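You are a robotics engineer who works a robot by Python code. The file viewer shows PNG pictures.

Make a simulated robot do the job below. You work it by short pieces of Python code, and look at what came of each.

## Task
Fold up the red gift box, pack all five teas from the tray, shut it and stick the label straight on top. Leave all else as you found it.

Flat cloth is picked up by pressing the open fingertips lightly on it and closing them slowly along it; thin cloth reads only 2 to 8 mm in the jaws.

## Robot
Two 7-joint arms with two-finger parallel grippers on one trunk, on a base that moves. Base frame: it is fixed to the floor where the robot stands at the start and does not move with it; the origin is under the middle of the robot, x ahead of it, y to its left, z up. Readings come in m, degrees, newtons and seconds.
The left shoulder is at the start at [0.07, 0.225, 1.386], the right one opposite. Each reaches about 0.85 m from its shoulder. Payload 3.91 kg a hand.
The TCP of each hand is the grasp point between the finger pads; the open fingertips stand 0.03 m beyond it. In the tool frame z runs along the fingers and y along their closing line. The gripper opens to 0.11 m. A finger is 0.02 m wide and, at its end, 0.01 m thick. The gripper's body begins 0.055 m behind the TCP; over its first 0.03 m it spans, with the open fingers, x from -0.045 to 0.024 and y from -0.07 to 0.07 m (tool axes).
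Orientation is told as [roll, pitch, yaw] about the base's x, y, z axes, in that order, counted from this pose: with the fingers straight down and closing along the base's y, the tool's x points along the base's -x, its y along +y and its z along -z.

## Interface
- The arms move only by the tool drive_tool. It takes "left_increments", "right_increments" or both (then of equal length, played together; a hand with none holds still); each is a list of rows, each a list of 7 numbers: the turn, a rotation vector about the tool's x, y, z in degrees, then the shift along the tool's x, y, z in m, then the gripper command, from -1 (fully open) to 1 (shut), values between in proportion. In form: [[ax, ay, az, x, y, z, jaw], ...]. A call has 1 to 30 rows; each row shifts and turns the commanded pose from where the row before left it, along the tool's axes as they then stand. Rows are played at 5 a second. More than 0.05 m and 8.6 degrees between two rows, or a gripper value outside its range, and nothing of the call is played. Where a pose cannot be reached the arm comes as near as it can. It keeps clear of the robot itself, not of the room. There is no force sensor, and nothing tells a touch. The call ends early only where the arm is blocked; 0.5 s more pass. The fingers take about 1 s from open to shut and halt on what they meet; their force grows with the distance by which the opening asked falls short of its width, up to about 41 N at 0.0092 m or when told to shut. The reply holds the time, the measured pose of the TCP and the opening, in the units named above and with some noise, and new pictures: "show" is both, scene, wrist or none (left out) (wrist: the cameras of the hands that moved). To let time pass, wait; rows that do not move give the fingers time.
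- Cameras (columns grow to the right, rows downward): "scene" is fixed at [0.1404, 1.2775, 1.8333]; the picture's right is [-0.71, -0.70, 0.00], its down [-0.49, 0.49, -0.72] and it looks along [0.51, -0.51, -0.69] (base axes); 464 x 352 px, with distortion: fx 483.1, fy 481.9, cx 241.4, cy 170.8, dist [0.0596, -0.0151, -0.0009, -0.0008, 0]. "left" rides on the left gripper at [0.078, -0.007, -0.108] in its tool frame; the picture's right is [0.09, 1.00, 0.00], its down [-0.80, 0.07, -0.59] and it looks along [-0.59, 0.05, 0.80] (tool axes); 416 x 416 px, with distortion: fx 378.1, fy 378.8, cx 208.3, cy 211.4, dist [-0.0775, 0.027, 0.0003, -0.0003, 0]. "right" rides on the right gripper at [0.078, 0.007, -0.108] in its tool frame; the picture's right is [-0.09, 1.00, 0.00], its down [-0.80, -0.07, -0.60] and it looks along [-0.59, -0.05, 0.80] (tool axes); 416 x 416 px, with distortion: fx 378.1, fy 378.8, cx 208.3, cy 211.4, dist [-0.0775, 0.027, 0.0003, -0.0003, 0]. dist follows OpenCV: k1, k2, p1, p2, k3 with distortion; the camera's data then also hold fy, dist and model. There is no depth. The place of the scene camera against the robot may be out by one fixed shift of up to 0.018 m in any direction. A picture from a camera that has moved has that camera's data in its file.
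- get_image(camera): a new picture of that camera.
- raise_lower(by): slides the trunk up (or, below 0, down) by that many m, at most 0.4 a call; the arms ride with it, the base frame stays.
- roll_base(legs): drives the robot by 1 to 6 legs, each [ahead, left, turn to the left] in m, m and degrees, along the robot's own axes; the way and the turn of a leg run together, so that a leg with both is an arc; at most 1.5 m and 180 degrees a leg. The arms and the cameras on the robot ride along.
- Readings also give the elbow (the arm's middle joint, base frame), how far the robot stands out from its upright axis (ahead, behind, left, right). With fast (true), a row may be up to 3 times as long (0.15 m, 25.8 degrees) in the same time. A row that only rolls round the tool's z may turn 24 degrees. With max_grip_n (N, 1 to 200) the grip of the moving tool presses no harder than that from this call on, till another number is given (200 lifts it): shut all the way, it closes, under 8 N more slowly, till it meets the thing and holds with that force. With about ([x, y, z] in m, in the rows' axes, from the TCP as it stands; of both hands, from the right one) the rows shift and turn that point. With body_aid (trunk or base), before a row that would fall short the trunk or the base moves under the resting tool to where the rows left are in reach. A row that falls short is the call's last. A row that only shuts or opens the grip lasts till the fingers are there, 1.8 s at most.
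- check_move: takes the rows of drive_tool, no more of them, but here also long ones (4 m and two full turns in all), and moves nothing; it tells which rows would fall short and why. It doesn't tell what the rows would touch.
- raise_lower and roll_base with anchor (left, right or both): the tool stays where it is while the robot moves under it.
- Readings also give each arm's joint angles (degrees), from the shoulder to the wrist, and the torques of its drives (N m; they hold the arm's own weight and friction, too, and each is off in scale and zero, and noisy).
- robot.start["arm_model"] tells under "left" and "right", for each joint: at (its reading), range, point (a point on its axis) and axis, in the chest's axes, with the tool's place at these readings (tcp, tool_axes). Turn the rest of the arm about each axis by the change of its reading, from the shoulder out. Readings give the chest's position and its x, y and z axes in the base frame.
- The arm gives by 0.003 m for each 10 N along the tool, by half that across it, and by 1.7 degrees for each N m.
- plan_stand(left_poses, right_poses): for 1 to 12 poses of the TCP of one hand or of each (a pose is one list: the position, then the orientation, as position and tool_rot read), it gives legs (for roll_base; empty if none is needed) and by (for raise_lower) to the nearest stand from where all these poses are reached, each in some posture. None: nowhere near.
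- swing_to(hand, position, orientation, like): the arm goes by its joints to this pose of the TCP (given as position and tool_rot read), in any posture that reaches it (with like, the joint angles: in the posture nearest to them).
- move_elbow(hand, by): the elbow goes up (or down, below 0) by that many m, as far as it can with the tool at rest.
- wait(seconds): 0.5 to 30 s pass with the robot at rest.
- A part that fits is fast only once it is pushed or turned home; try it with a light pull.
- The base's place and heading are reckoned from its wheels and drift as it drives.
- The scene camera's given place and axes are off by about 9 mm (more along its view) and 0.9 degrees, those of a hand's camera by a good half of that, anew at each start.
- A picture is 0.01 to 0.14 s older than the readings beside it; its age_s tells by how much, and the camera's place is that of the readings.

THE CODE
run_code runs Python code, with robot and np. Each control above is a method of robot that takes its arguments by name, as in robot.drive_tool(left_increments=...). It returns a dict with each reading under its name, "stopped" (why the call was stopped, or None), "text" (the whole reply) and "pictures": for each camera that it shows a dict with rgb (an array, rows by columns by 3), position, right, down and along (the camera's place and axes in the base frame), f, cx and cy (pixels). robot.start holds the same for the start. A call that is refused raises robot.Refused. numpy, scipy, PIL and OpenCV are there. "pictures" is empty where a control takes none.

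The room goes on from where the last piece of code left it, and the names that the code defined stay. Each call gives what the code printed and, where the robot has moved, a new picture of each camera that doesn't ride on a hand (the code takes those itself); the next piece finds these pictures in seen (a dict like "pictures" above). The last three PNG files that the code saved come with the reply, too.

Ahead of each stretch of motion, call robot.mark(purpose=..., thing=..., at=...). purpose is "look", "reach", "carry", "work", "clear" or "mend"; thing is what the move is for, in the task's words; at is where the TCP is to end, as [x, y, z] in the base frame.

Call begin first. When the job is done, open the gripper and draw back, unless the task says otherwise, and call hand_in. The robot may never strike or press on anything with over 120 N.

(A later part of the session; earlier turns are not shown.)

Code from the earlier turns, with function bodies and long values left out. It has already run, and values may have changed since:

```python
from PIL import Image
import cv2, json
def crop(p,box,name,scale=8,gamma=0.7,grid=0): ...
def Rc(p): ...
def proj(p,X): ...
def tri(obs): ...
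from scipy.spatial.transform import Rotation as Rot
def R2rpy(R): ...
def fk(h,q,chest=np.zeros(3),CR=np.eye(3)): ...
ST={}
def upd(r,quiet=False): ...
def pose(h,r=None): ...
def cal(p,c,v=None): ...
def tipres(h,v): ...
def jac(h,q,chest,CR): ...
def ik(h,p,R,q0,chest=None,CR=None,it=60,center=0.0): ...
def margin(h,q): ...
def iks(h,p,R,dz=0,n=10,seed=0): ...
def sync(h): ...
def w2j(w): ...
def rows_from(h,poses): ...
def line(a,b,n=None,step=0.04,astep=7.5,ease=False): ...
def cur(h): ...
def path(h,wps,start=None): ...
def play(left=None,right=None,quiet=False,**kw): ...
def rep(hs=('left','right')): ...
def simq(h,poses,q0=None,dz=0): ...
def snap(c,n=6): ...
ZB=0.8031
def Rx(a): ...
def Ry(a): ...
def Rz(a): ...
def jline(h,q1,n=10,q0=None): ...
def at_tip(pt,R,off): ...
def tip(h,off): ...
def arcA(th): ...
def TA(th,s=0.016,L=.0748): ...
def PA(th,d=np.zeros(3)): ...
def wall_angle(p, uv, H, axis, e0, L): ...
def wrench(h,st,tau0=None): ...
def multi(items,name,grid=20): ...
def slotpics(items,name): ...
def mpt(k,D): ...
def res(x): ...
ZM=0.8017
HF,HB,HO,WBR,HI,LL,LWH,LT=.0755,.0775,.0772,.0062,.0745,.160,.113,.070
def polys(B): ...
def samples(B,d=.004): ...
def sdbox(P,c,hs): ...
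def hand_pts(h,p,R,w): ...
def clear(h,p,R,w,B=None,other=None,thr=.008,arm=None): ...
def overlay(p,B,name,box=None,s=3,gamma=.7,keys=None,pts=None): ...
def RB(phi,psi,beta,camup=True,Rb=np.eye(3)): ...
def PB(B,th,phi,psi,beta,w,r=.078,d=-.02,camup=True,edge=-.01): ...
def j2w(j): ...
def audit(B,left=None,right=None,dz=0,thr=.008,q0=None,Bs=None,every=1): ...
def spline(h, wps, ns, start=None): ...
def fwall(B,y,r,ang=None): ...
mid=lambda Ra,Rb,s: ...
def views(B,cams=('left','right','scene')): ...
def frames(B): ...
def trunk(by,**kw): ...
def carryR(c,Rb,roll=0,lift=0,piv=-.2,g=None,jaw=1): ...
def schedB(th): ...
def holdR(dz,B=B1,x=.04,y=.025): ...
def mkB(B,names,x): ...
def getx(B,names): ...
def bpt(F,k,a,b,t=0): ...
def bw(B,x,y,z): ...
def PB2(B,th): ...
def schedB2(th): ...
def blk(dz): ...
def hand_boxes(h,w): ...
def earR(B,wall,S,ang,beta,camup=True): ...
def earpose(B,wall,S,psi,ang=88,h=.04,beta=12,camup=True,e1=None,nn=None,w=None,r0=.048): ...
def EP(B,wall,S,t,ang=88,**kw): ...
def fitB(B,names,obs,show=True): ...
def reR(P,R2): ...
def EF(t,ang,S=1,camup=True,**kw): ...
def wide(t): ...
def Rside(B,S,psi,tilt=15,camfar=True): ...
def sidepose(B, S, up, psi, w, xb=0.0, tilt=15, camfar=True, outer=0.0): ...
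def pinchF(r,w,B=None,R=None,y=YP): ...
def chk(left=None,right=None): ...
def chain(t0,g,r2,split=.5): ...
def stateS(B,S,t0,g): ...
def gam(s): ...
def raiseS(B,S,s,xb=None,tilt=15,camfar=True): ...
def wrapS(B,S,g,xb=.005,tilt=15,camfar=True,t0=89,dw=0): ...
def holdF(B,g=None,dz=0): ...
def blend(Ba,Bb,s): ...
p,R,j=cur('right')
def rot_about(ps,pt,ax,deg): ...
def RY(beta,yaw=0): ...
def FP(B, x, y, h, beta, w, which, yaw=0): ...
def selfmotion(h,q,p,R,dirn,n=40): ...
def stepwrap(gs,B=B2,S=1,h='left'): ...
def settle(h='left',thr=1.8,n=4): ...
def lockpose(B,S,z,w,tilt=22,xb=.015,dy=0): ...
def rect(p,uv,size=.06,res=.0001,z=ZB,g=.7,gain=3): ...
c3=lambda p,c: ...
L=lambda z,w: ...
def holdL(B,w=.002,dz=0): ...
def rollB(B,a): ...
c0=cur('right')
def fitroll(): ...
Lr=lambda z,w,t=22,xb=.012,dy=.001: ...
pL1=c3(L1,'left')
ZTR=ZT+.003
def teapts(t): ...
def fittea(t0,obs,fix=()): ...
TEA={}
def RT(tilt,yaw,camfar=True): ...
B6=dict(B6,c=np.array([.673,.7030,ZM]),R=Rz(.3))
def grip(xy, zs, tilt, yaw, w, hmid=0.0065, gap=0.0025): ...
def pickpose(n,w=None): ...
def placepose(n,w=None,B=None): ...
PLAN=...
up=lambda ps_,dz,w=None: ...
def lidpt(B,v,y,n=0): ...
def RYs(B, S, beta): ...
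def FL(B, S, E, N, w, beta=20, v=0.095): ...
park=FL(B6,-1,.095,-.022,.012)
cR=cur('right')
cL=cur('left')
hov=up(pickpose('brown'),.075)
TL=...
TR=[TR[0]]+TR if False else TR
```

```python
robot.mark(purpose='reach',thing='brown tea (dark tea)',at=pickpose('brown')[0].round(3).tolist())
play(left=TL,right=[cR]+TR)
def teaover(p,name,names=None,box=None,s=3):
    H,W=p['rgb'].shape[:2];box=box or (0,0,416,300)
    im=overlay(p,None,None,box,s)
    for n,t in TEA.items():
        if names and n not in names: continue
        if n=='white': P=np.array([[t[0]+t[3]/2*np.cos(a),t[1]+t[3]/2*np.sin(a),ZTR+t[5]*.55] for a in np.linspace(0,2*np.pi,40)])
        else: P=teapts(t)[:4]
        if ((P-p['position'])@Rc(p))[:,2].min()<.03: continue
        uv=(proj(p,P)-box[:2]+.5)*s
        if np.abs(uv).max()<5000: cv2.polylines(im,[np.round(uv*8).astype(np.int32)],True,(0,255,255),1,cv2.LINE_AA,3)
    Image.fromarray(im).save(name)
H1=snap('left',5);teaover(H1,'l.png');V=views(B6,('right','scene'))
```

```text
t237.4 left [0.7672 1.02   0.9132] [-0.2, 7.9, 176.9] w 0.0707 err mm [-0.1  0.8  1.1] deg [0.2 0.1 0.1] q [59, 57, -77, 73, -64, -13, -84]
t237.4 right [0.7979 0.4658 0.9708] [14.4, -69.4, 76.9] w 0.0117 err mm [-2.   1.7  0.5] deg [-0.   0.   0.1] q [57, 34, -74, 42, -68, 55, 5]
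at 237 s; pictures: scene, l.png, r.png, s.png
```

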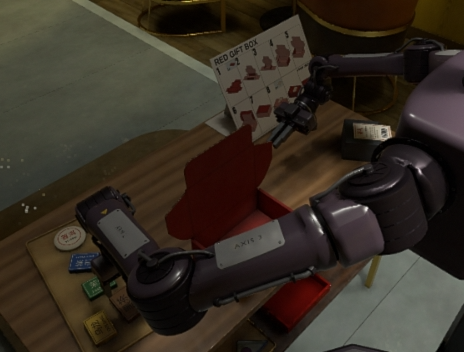

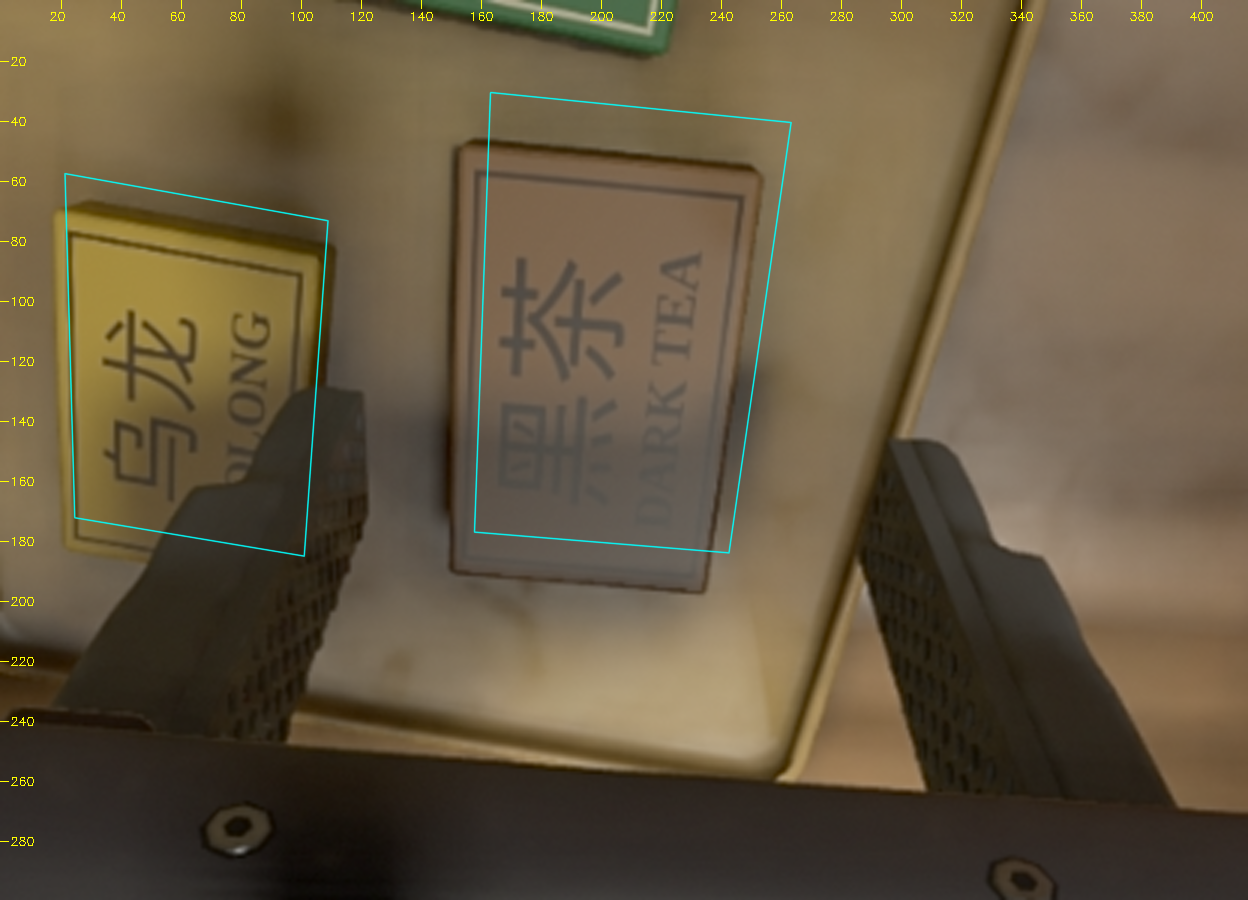

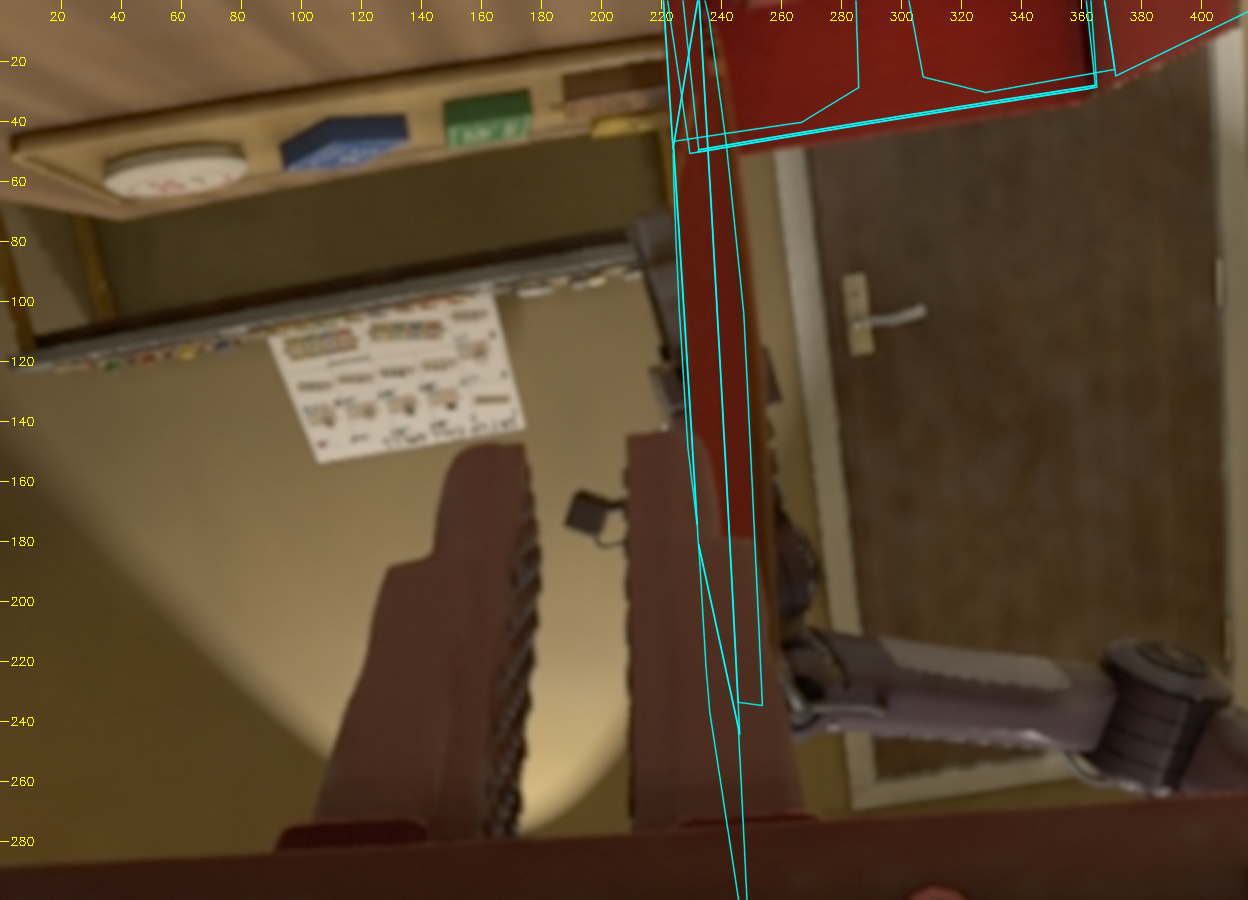

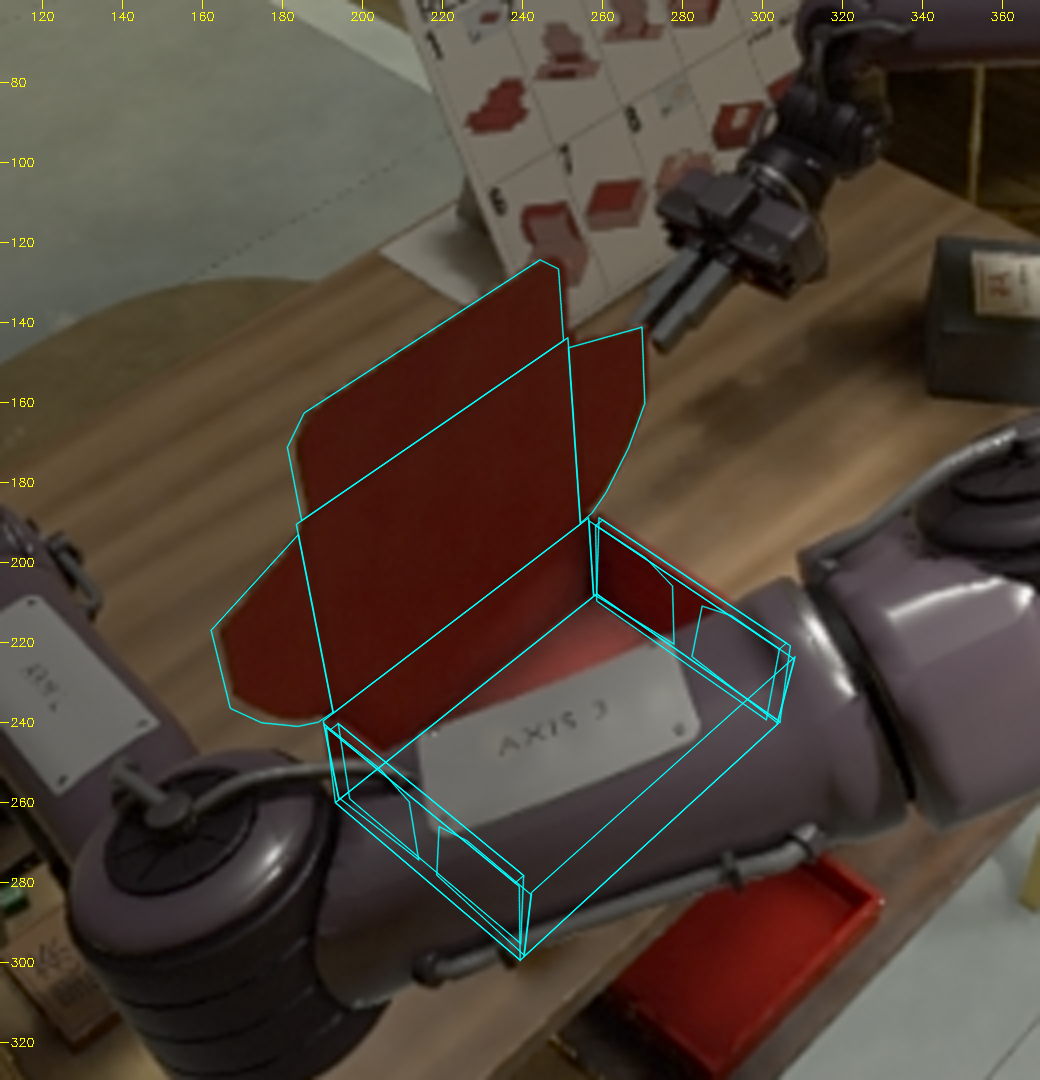

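```python
pr=V['right']
print(tri([(pL1,(125.5,229.5)),(H1,(106,83.5))]));print(tri([(pL1,(170,238.3)),(H1,(17.7,70.3))]));print(tri([(pL1,(184.5,186.3)),(H1,(21.5,182.5))]))
print('brown',tri([(pL1,(52,234.5)),(H1,(254,57))]),tri([(pL1,(101.5,240)),(H1,(152.5,48.7))]),tri([(pL1,(101.5,177)),(H1,(150.5,190))]))
crop(pr,(20,10,230,80),'r.png',7,.7,10);teaover(pr,'z.png',box=(20,10,230,80),s=7)
```

```text
(array([0.78757154, 1.07528844, 0.82041311]), [0.0010399414249798167, 0.0010399414249796855])
(array([0.79387345, 1.12327543, 0.82075409]), [0.0012698328857280302, 0.0012698328857277095])
(array([0.72640659, 1.13425705, 0.81970548]), [0.001209387149136356, 0.0012093871491361458])
brown (array([0.80362025, 0.99513356, 0.82120419]), [0.000435422389567212, 0.0004354223895670518]) (array([0.80590326, 1.04887117, 0.82030812]), [0.0005585186037713787, 0.0005585186037721587]) (array([0.72411863, 1.0531444 , 0.82068103]), [0.001222186134711938, 0.0012221861347121855])
at 237 s; pictures: r.png, z.png
```

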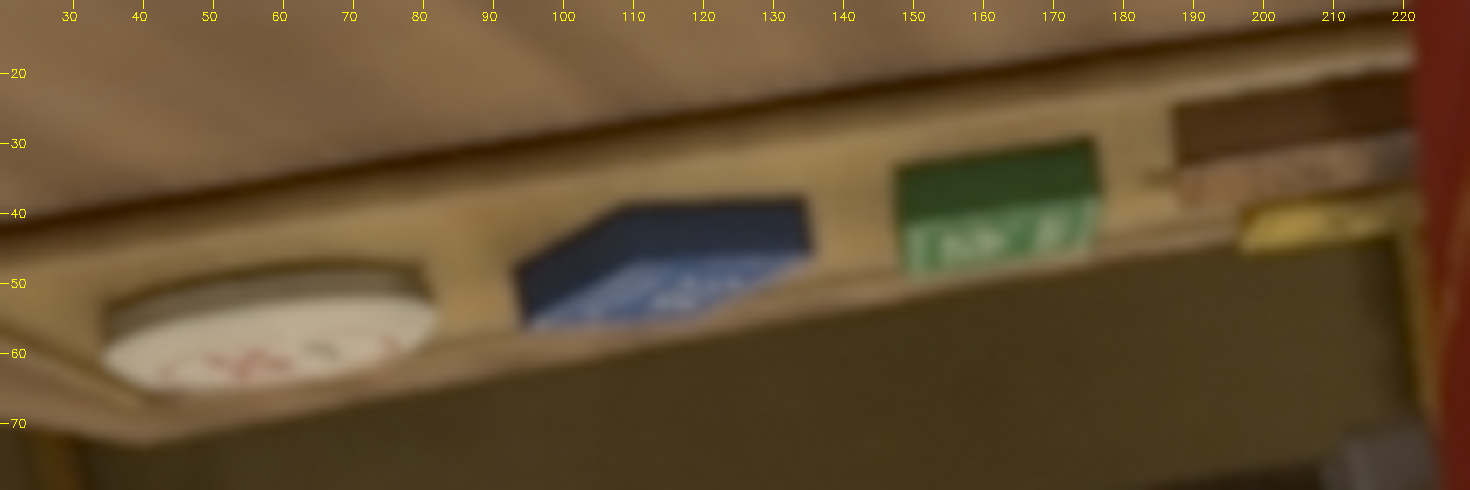

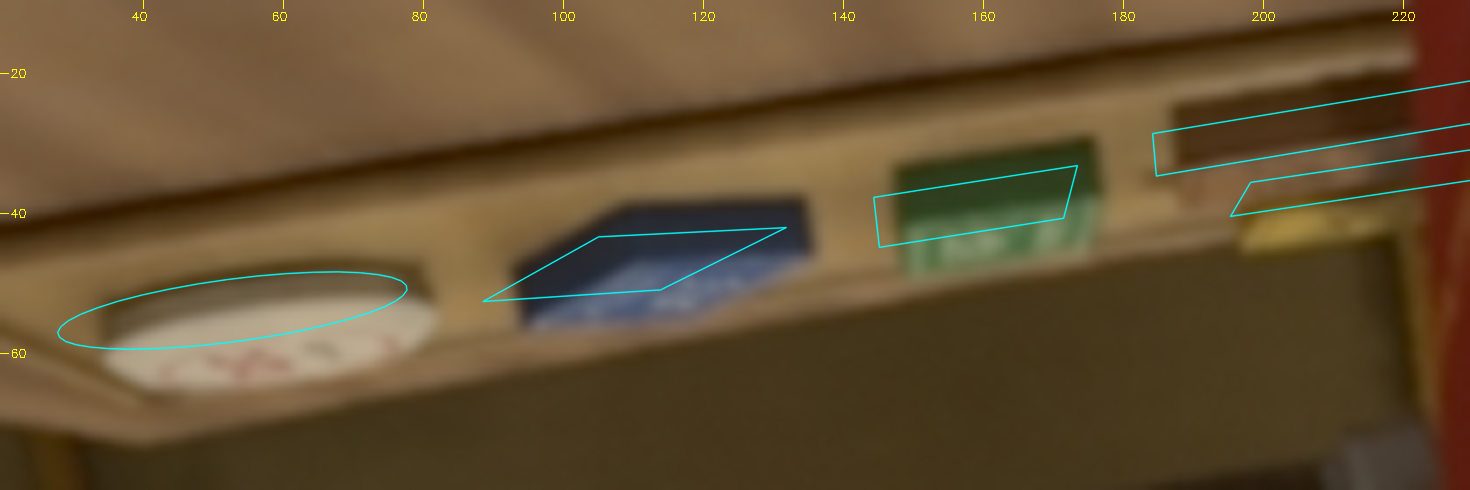

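```python
ZTR=.8065
TEA['brown']=np.array([.7639,1.0241,-3,.082,.054,.014]);TEA['yellow']=np.array([.757,1.1048,-8.5,.068,.0485,.014])
TEA['green'][:2]+=[-.0075,.0048];TEA['blue'][:2]+=[-.008,.0048];TEA['white'][:2]+=[-.011,.005];TEA['white'][3:]=[.08,.08,.013]
for n in('green','blue'): TEA[n][5]=.014
teaover(H1,'l.png')
B6=dict(B6,c=np.array([.6715,.7025,ZM]))
PLAN['brown']=(8,-3,.054,-.024,.042,0);PLAN['yellow']=(8,-8.5,.0485,-.031,-.042,0);PLAN['white']=(41,12,.08,.028,0,.014)
def dogrip(n,T):
    gw=PLAN[n][2];pk=T[-1];T=T+[(pk[0],pk[1],w2j(gw-.0055))]
    play(left=T);return ST['left_gripper_width']
def carrypath(n,zg):
    c0=cur('left');pl_=placepose(n);pl_=(pl_[0]+[0,0,zg-pickpose(n)[0][2]-.0015],pl_[1],c0[2]);j=c0[2];zt=.93
    return c0,pl_,j,zt
pk=pickpose('brown');pk=up(pk,-.001)
w=dogrip('brown',spline('left',[up(pk,.03),up(pk,.008),pk],[1,1,1]))
if .049<w<.058:
    c0,pl_,j,zt=carrypath('brown',pose('left')[0][2])
    T=spline('left',[(c0[0]+[-.008,0,.04],c0[1],j),(np.array([.675,.94,zt]),mid(c0[1],pl_[1],.5),j),(np.array([.648,.82,zt+.003]),pl_[1],j),up(pl_,.07),up(pl_,.012),pl_],[2,3,3,2,2,1])
    audit(B6,left=T,thr=.006)
    if chk(left=T):
        robot.mark(purpose='carry',thing='brown tea (dark tea)',at=pl_[0].round(3).tolist())
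        play(left=T);H2=snap('left',4);overlay(H2,B6,'r.png',keys=['floor','inL','inR','front','back'])
```

```text
t239.0 left [0.7607 1.0242 0.8405] [-0.3, 7.8, 177.4] w 0.054 err mm [ 0.7 -0.1  1.4] deg [0.3 0.2 0.4] q [53, 51, -79, 63, -54, -12, -88]
row too long 0.051 0.5
0 left e0.000  [(-12, 'f+', 'tray'), (-12, 'f-', 'tray')]
12 left e0.000  [(2, 'f+', 'floor'), (2, 'f-', 'floor'), (4, 'f+', 'table'), (4, 'f-', 'table')]
every row is in reach
Traceback (most recent call last):
  File "code123", line 22, in <module>
    play(left=T);H2=snap('left',4);overlay(H2,B6,'r.png',keys=['floor','inL','inR','front','back'])
    ~~~~^^^^^^^^
  File "code11", line 42, in play
    r=robot.drive_tool(**args,**kw);upd(r,True)
Refused: row 4 steps farther than a row can; nothing moved
at 239 s; pictures: scene, l.png
```

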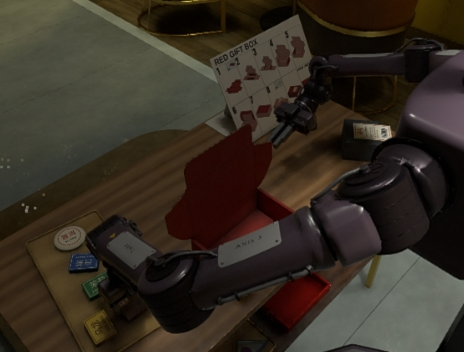

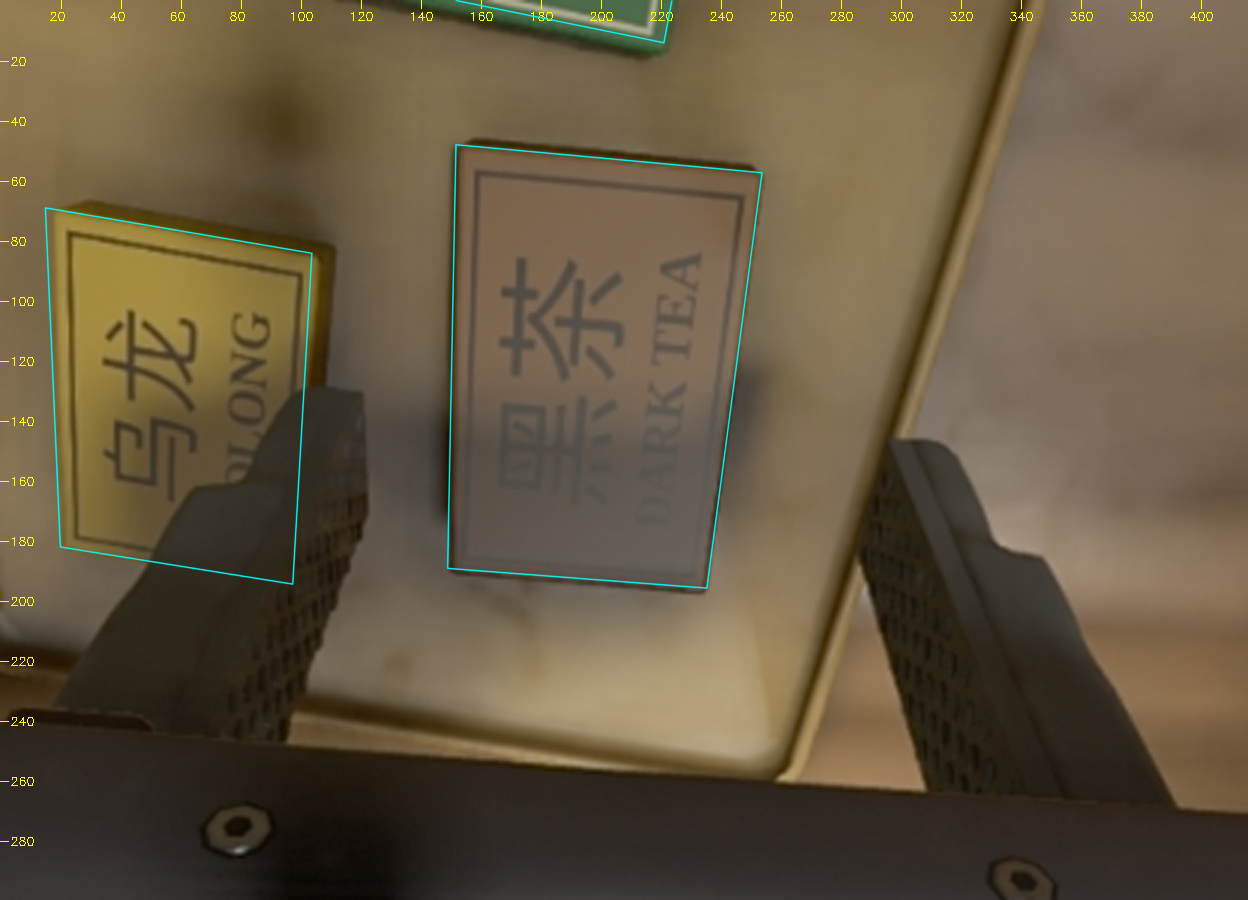

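```python
import io,contextlib
def flow(h,wps,start=None,v=.038,av=7,mins=None):
    W=[start or cur(h)]+list(wps)
    ns=[max(1,int(np.ceil(max(np.linalg.norm(b[0]-a[0])/v,np.degrees(Rot.from_matrix(a[1].T@b[1]).magnitude())/av)))) for a,b in zip(W,W[1:])]
    if mins: ns=[max(a,b) for a,b in zip(ns,mins)]
    for it in range(12):
        with contextlib.redirect_stdout(io.StringIO()): T=spline(h,wps,ns,start=W[0])
        leg=np.repeat(np.arange(len(ns)),ns);bad={leg[i] for i,(a,b) in enumerate(zip([W[0]]+T,T)) if np.linalg.norm(b[0]-a[0])>.049 or np.degrees(Rot.from_matrix(a[1].T@b[1]).magnitude())>8.5}
        if not bad: return T
        for k in bad: ns[k]+=1
    raise Exception('rows')
def itemclear(n,T,B):
    # least distance of the carried tea to the box panels (floor aside)
    t=TEA[n];p0,R0_,_=pickpose(n);c=np.array([t[0],t[1],ZTR+t[5]/2]);Q=Rz(t[2]);cl=R0_.T@(c-p0);Ql=R0_.T@Q;out=[]
    S_={k:v for k,v in dict(samples(B)).items() if k!='floor'}
    for p,R,j in T:
        d=min((sdbox((P_-(p+R@cl))@(R@Ql),np.zeros(3),t[3:6]/2).min(),k) for k,P_ in S_.items());out.append((round(d[0]*1e3),d[1]))
    return min(out)
T=flow('left',[(c0[0]+[-.008,0,.04],c0[1],j),(np.array([.675,.94,zt]),mid(c0[1],pl_[1],.5),j),(np.array([.648,.82,zt+.003]),pl_[1],j),up(pl_,.075),up(pl_,.012),pl_],mins=[2,1,1,1,1,1])
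print(len(T),itemclear('brown',T,B6))
robot.mark(purpose='carry',thing='brown tea (dark tea)',at=pl_[0].round(3).tolist())
play(left=T);H2=snap('left',4);overlay(H2,B6,'l.png',keys=['floor','inL','inR','front','back']);
```

```text
16 (17, 'brL')
t242.7 left [0.6439 0.745  0.8383] [-0.4, 8.0, -179.8] w 0.054 err mm [0.5 0.6 2.7] deg [ 0.4  0.  -0. ] q [56, 35, -96, 94, -59, -36, -40]
at 243 s; pictures: scene, l.png
```

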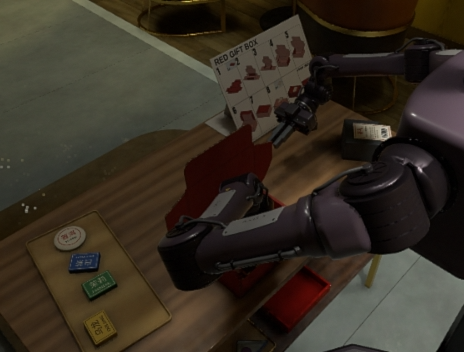

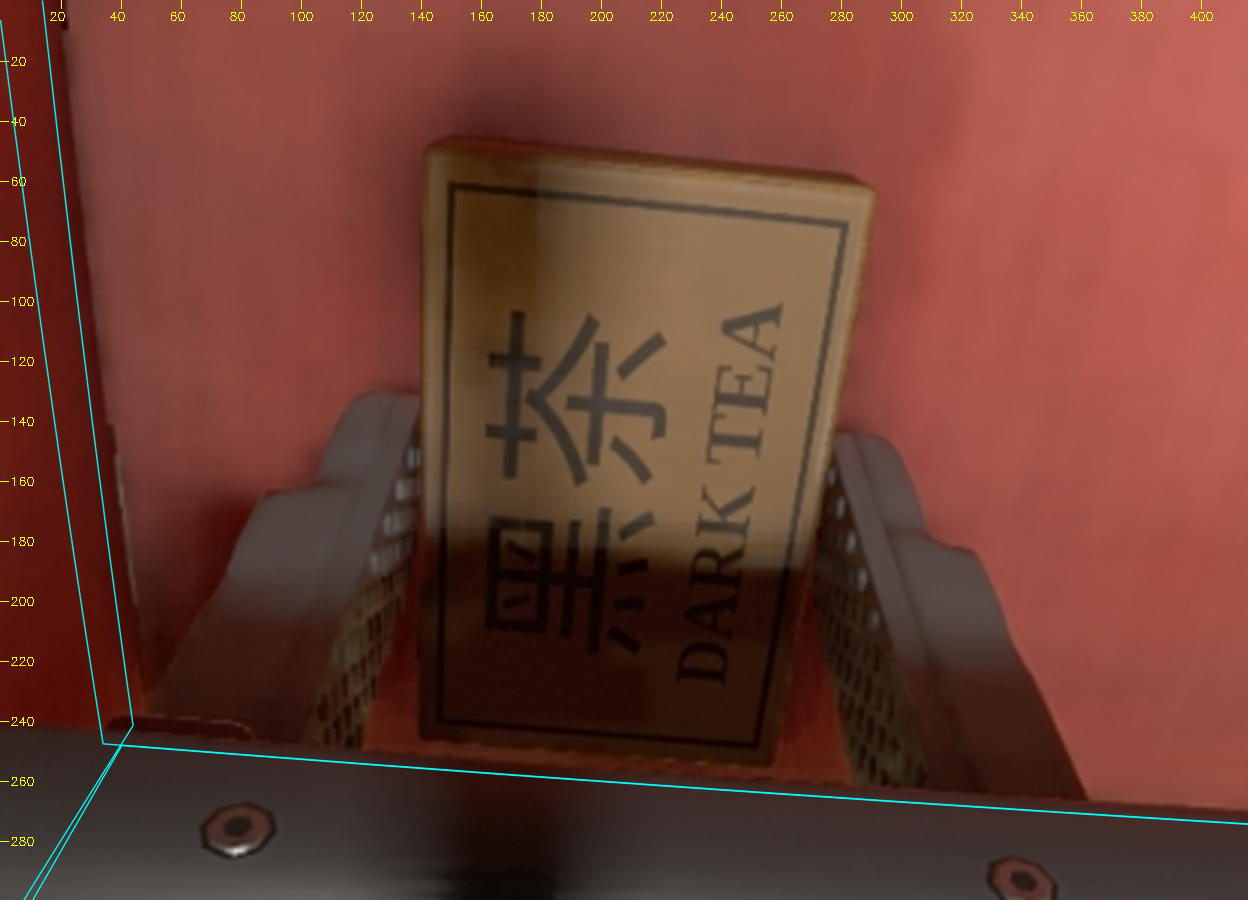

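```python
def release(n,extra=.012):
    c=cur('left');return [(c[0],c[1],w2j(PLAN[n][2]+extra))]
def topick(n,prev,via=None,hover=None):
    T0=release(prev);c=T0[-1];pk=up(pickpose(n),-.001);zt=.925
    W=[(np.array([c[0][0],c[0][1],c[0][2]+.05]),c[1],c[2]),(np.array([min(c[0][0],.66),max(c[0][1]+.06,.79),zt]),mid(c[1],pk[1],.1),c[2]),(np.array([.67,.92,zt]),mid(c[1],pk[1],.4),pk[2])]
    W+=via or []
    W+=[up(pk,.05),up(pk,.008),pk] if hover is None else [up(pk,hover)]
    return T0+flow('left',W,start=c)
def tobox(n,via=None):
    c0,pl_,j,zt=carrypath(n,pose('left')[0][2])
    W=[(c0[0]+[-.008,0,.04],c0[1],j)]+(via(c0,pl_,j) if via else [])+[(np.array([.675,.94,zt]),mid(c0[1],pl_[1],.7),j),(np.array([min(pl_[0][0],.68),.82,zt+.003]),pl_[1],j),(np.array([pl_[0][0],pl_[0][1],max(pl_[0][2]+.06,.912)]),pl_[1],j),up(pl_,.012),pl_]
    return flow('left',W,mins=[2]+[1]*(len(W)-1))
def fetch(n,prev,via=None):
    T=topick(n,prev,via);audit(B6,left=T[:-5],thr=.004)
    if not chk(left=T): return False
    robot.mark(purpose='reach',thing=n+' tea',at=T[-1][0].round(3).tolist())
    w=dogrip(n,T);return abs(w-PLAN[n][2])<.004
def put(n,via=None):
    T=tobox(n,via);ic=itemclear(n,T,B6);print('item clearance',ic,len(T));audit(B6,left=T[4:],thr=.004)
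    if ic[0]<3 or not chk(left=T): return False
    robot.mark(purpose='carry',thing=n+' tea',at=T[-1][0].round(3).tolist())
    play(left=T);return True
if fetch('yellow','brown'):
    Ha=snap('left',3);teaover(Ha,'r.png')
    if put('yellow'):
        H3=snap('left',4);overlay(H3,B6,'l.png',keys=['floor','inL','inR','front','back'])
```

```text
0 left e0.000  [(2, 'f+', 'floor'), (2, 'f-', 'floor')]
every row is in reach
t247.6 left [0.7538 1.1063 0.8387] [-0.4, 7.9, 171.4] w 0.0485 err mm [ 0.7  0.9 -0.4] deg [ 0.4  0.  -0. ] q [59, 53, -92, 52, -49, 2, -99]
item clearance (18, 'front') 19
14 left e0.000  [(0, 'f+', 'floor'), (0, 'f-', 'floor'), (2, 'f+', 'table'), (2, 'f-', 'table')]
every row is in reach
t251.8 left [0.6389 0.6622 0.8366] [-0.2, 7.8, -179.9] w 0.0485 err mm [2.1 1.9 2.8] deg [ 0.2  0.2 -0.2] q [62, 19, -105, 87, -60, -32, -26]
at 252 s; pictures: scene, r.png, l.png
```

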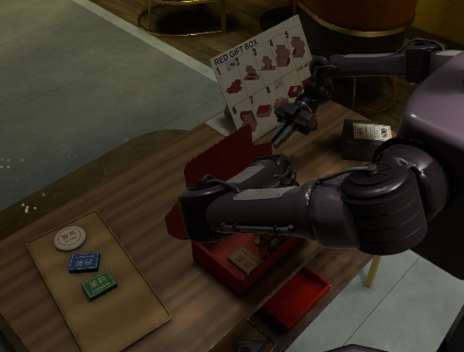

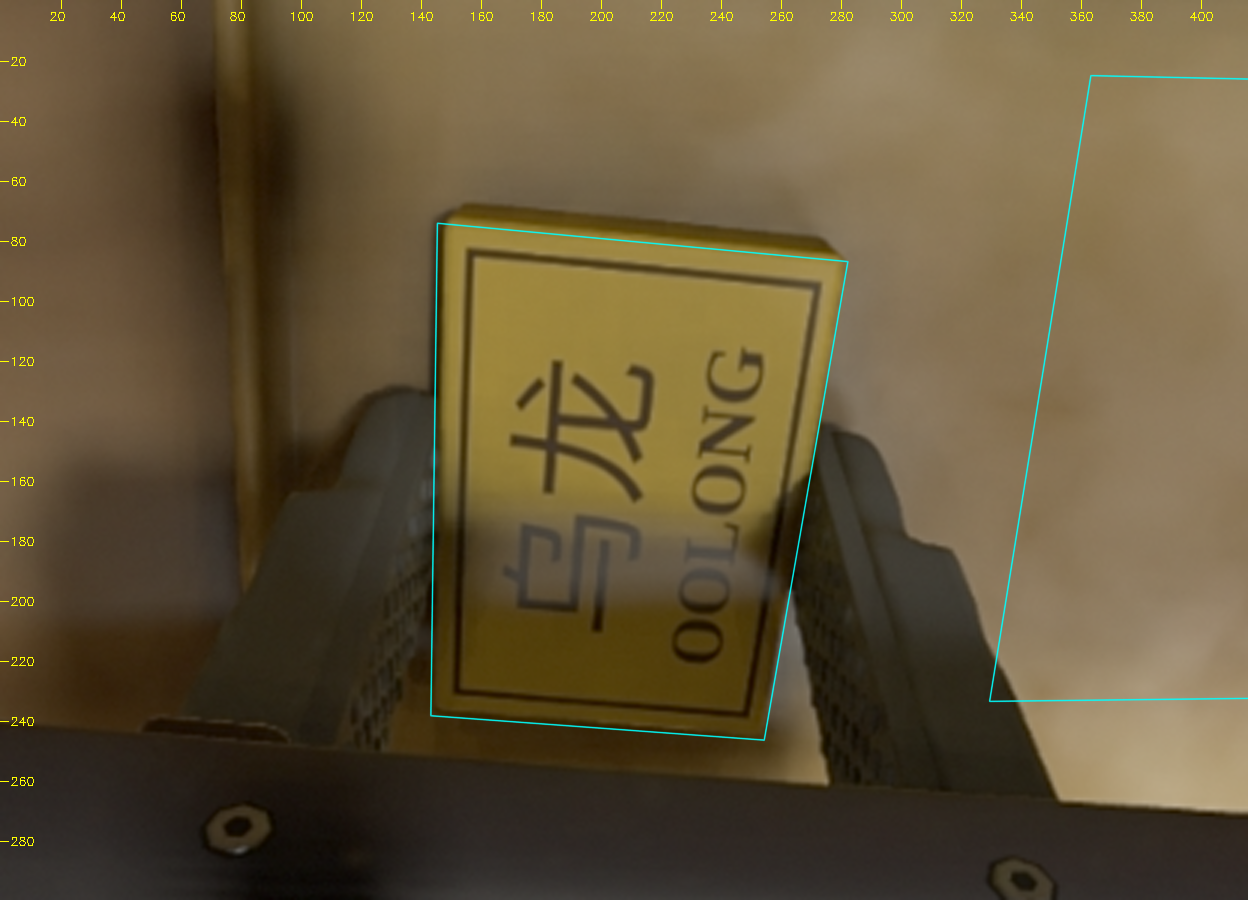

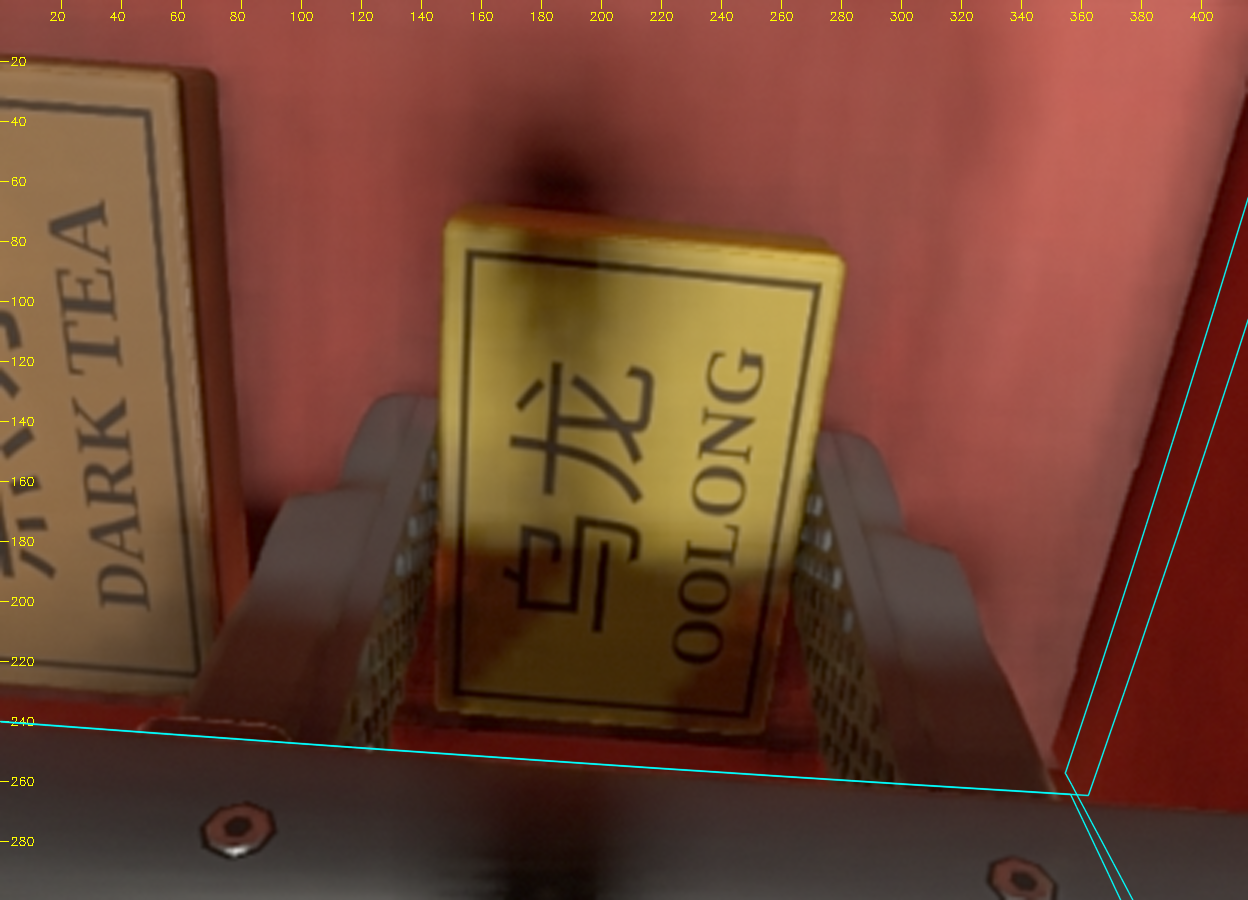

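```python
ok=fetch('green','yellow',via=[(np.array([.76,1.01,.915]),pickpose('green')[1],pickpose('green')[2])])
Ha=snap('left',3);teaover(Ha,'r.png')
if ok and put('green',via=lambda c0,pl_,j:[(np.array([.76,1.005,.915]),mid(c0[1],pl_[1],.3),j)]):
    H4=snap('left',4);overlay(H4,B6,'l.png',keys=['floor','inL','inR','front','back'])
```

```text
0 left e0.000  [(0, 'f+', 'floor'), (0, 'f-', 'floor'), (2, 'f+', 'table'), (2, 'f-', 'table')]
every row is in reach
t258.3 left [0.8466 1.0463 0.8413] [0.1, 23.1, 171.3] w 0.0678 err mm [0.  2.1 1.8] deg [-0.1 -0.1  0.2] q [65, 46, -104, 50, -30, 6, -88]
item clearance (9, 'back') 18
10 left e0.000  [(4, 'cam', 'tuck')]
11 left e0.000  [(2, 'cam', 'lid')]
12 left e0.000  [(-1, 'cam', 'lid')]
13 left e0.000  [(-1, 'cam', 'lid'), (2, 'f+', 'floor'), (2, 'f-', 'floor')]
every row is in reach
t262.3 left [0.7155 0.7449 0.8379] [-0.1, 23.0, -179.5] w 0.0678 err mm [0.6 1.2 1.5] deg [0.1 0.  0.2] q [61, 33, -105, 90, -40, -42, -47]
at 262 s; pictures: scene, r.png, l.png
```

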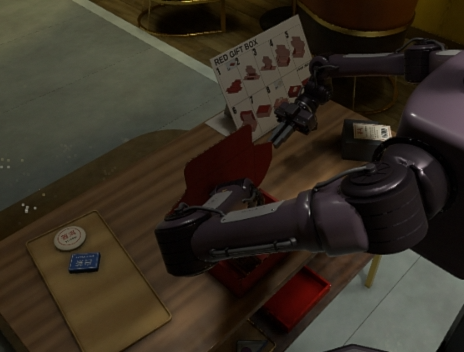

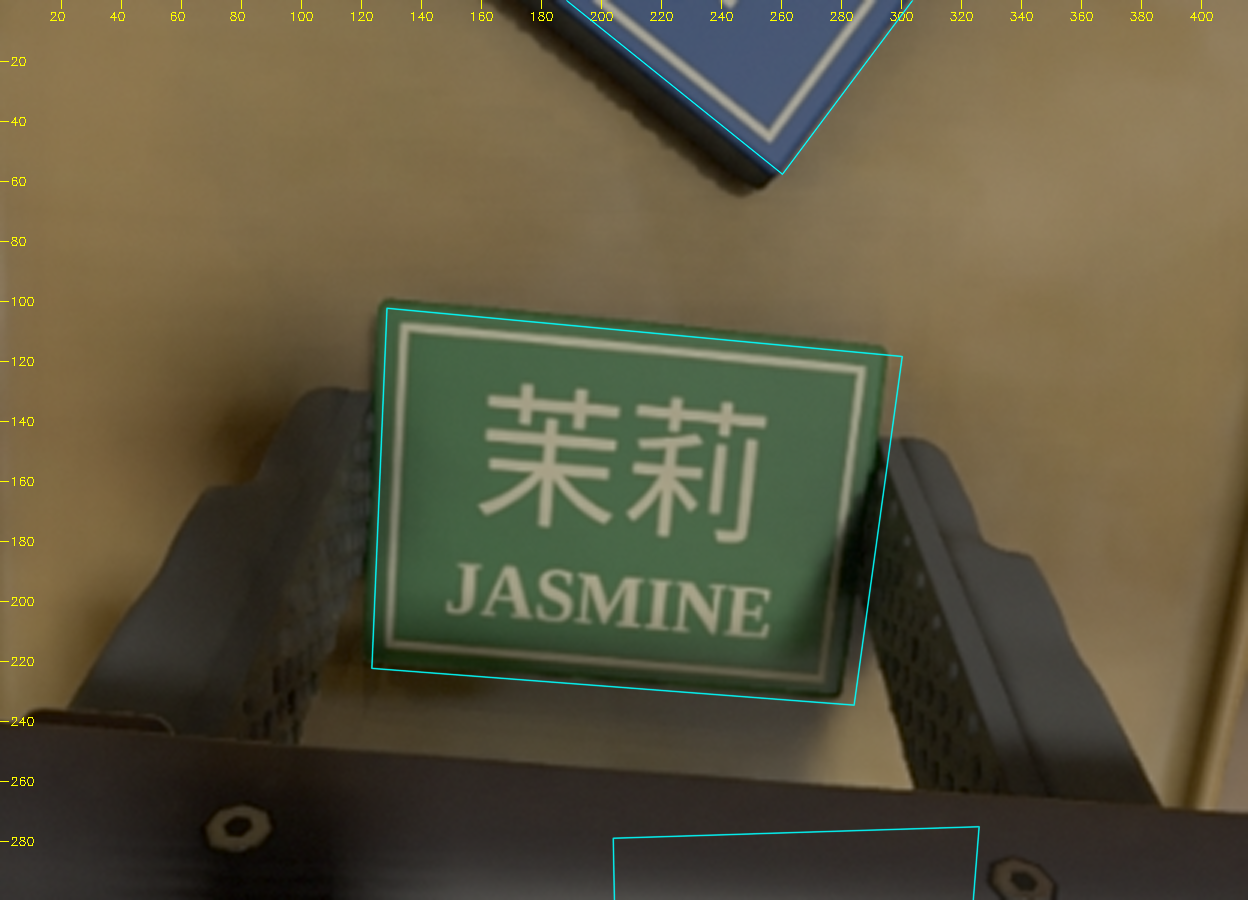

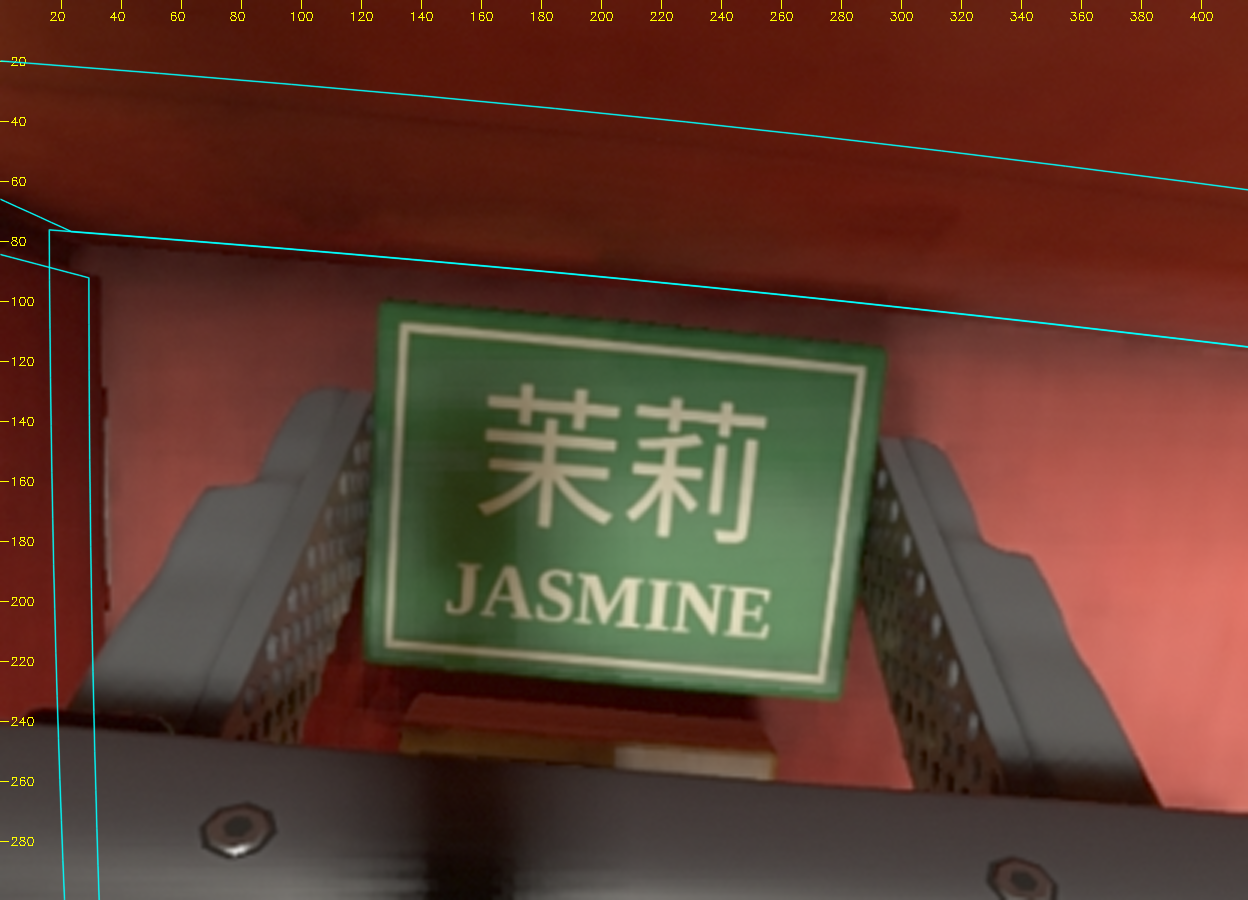

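```python
PLAN['blue']=(30,49.2,.0495,.040,-.040,0)
pk=up(pickpose('blue'),-.001);pl_=placepose('blue');print(clear('left',pl_[0],pl_[1],.062,B6,thr=.012))
T0=release('green');c=T0[-1]
mid_=(np.array([.80,.985,.93]),mid(c[1],pk[1],.7),pk[2])
T=T0+flow('left',[(c[0]+[-.008,0,.045],c[1],c[2]),(np.array([.675,.80,.925]),c[1],c[2]),(np.array([.685,.92,.93]),mid(c[1],pk[1],.25),pk[2]),mid_],start=c)
print(audit(B6,left=T,thr=.008))
for dz in(-.09,-.18): print(dz,simq('left',[mid_],q0=simq('left',T)[-1][0],dz=dz)[0][0].round(),simq('right',[cur('right')],dz=dz)[0][0].round(),simq('right',[cur('right')],dz=dz)[0][2][3].round(2))
if chk(left=T):
    robot.mark(purpose='reach',thing='blue tea',at=pk[0].round(3).tolist())
    play(left=T)
    trunk(-.18,anchor='both');print(ST['left_elbow'],ST['right_elbow'])
```

```text
[(3, 'f+', 'floor'), (3, 'f-', 'floor'), (5, 'f+', 'table'), (5, 'f-', 'table'), (10, 'palm', 'brR'), (10, 'palm', 'inR')]
0 left e0.000  [(-1, 'cam', 'lid'), (2, 'f+', 'floor'), (2, 'f-', 'floor'), (4, 'f+', 'table'), (4, 'f-', 'table')]
1 left e0.000  [(3, 'cam', 'lid')]
4 left e0.000  [(4, 'f-', 'brL'), (4, 'f-', 'inL'), (4, 'f-', 'outL')]
{'left': array([ 55.03659489,  53.96669765, -75.12646481,  83.54312111,
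       -54.56080393, -40.75459295, -41.61681142])}
-0.09 [ 63.  57. -70.  91. -72. -39. -32.] [ 57.  43. -62.  61. -69.  47.  18.] [0.52 0.2  1.15]
-0.18 [ 80.  59. -78.  95. -83. -31. -24.] [ 61.  48. -54.  72. -72.  44.  28.] [0.51 0.18 1.08]
every row is in reach
t266.7 left [0.8001 0.9867 0.9294] [-1.2, 28.0, -145.9] w 0.0679 err mm [ 0.1  1.7 -0.6] deg [0.4 0.2 0.1] q [70, 54, -96, 86, -53, -35, -32]
None [ 0.0006 -0.0013 -0.1807]
t270.0 left [0.7992 0.9873 0.9304] [-1.2, 28.0, -145.9] w 0.0679 err mm [-0.8  2.3  0.4] deg [0.4 0.2 0.1] q [88, 59, -87, 97, -82, -28, -21]
t270.0 right [0.7971 0.4645 0.9711] [14.4, -69.4, 76.9] w 0.0117 err mm [-2.8  0.4  0.8] deg [-0.   0.   0.1] q [58, 48, -50, 73, -75, 42, 27]
[0.475, 1.0949, 1.1683] [0.5051, 0.1861, 1.0741]
at 270 s; pictures: scene
```

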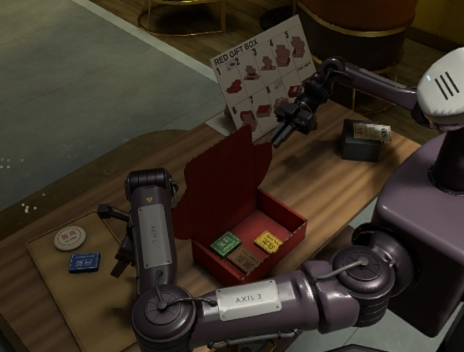

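```python
ps=snap('scene',6);overlay(ps,B6,'s.png',(150,110,330,310),5)
T=flow('left',[up(pk,.055),up(pk,.008),pk]);ok=False
if chk(left=T):
    w=dogrip('blue',T);ok=abs(w-.0495)<.004
Ha=snap('left',3);teaover(Ha,'r.png')
if ok:
    T=tobox('blue',via=lambda c0,pl_,j:[(np.array([.80,.99,.92]),mid(c0[1],pl_[1],.35),j)])
    print(itemclear('blue',T,B6),len(T));print(audit(B6,left=T[3:],thr=.007));print(chk(left=T))
```

```text
every row is in reach
t273.4 left [0.931  1.0261 0.8405] [-0.2, 30.1, -130.7] w 0.0485 err mm [0.2 2.  1.5] deg [0.2 0.1 0.2] q [83, 32, -98, 46, -63, -23, -30]
(9, 'back') 22
9 left e0.000 [93, 66, -95, 134, -76, -29, -23] []
11 left e0.000 [99, 50, -101, 131, -77, -28, -12] []
12 left e0.000 [102, 39, -105, 127, -77, -27, -4] []
18 left e0.000  [(2, 'f+', 'floor'), (2, 'f-', 'floor'), (4, 'f+', 'table'), (4, 'f-', 'table')]
{'left': array([  95.14052026,   17.65847798, -115.76492067,  110.46782217,
        -65.62415176,  -33.73940389,    0.40254732])}
every row is in reach
True
at 273 s; pictures: scene, s.png, r.png
```

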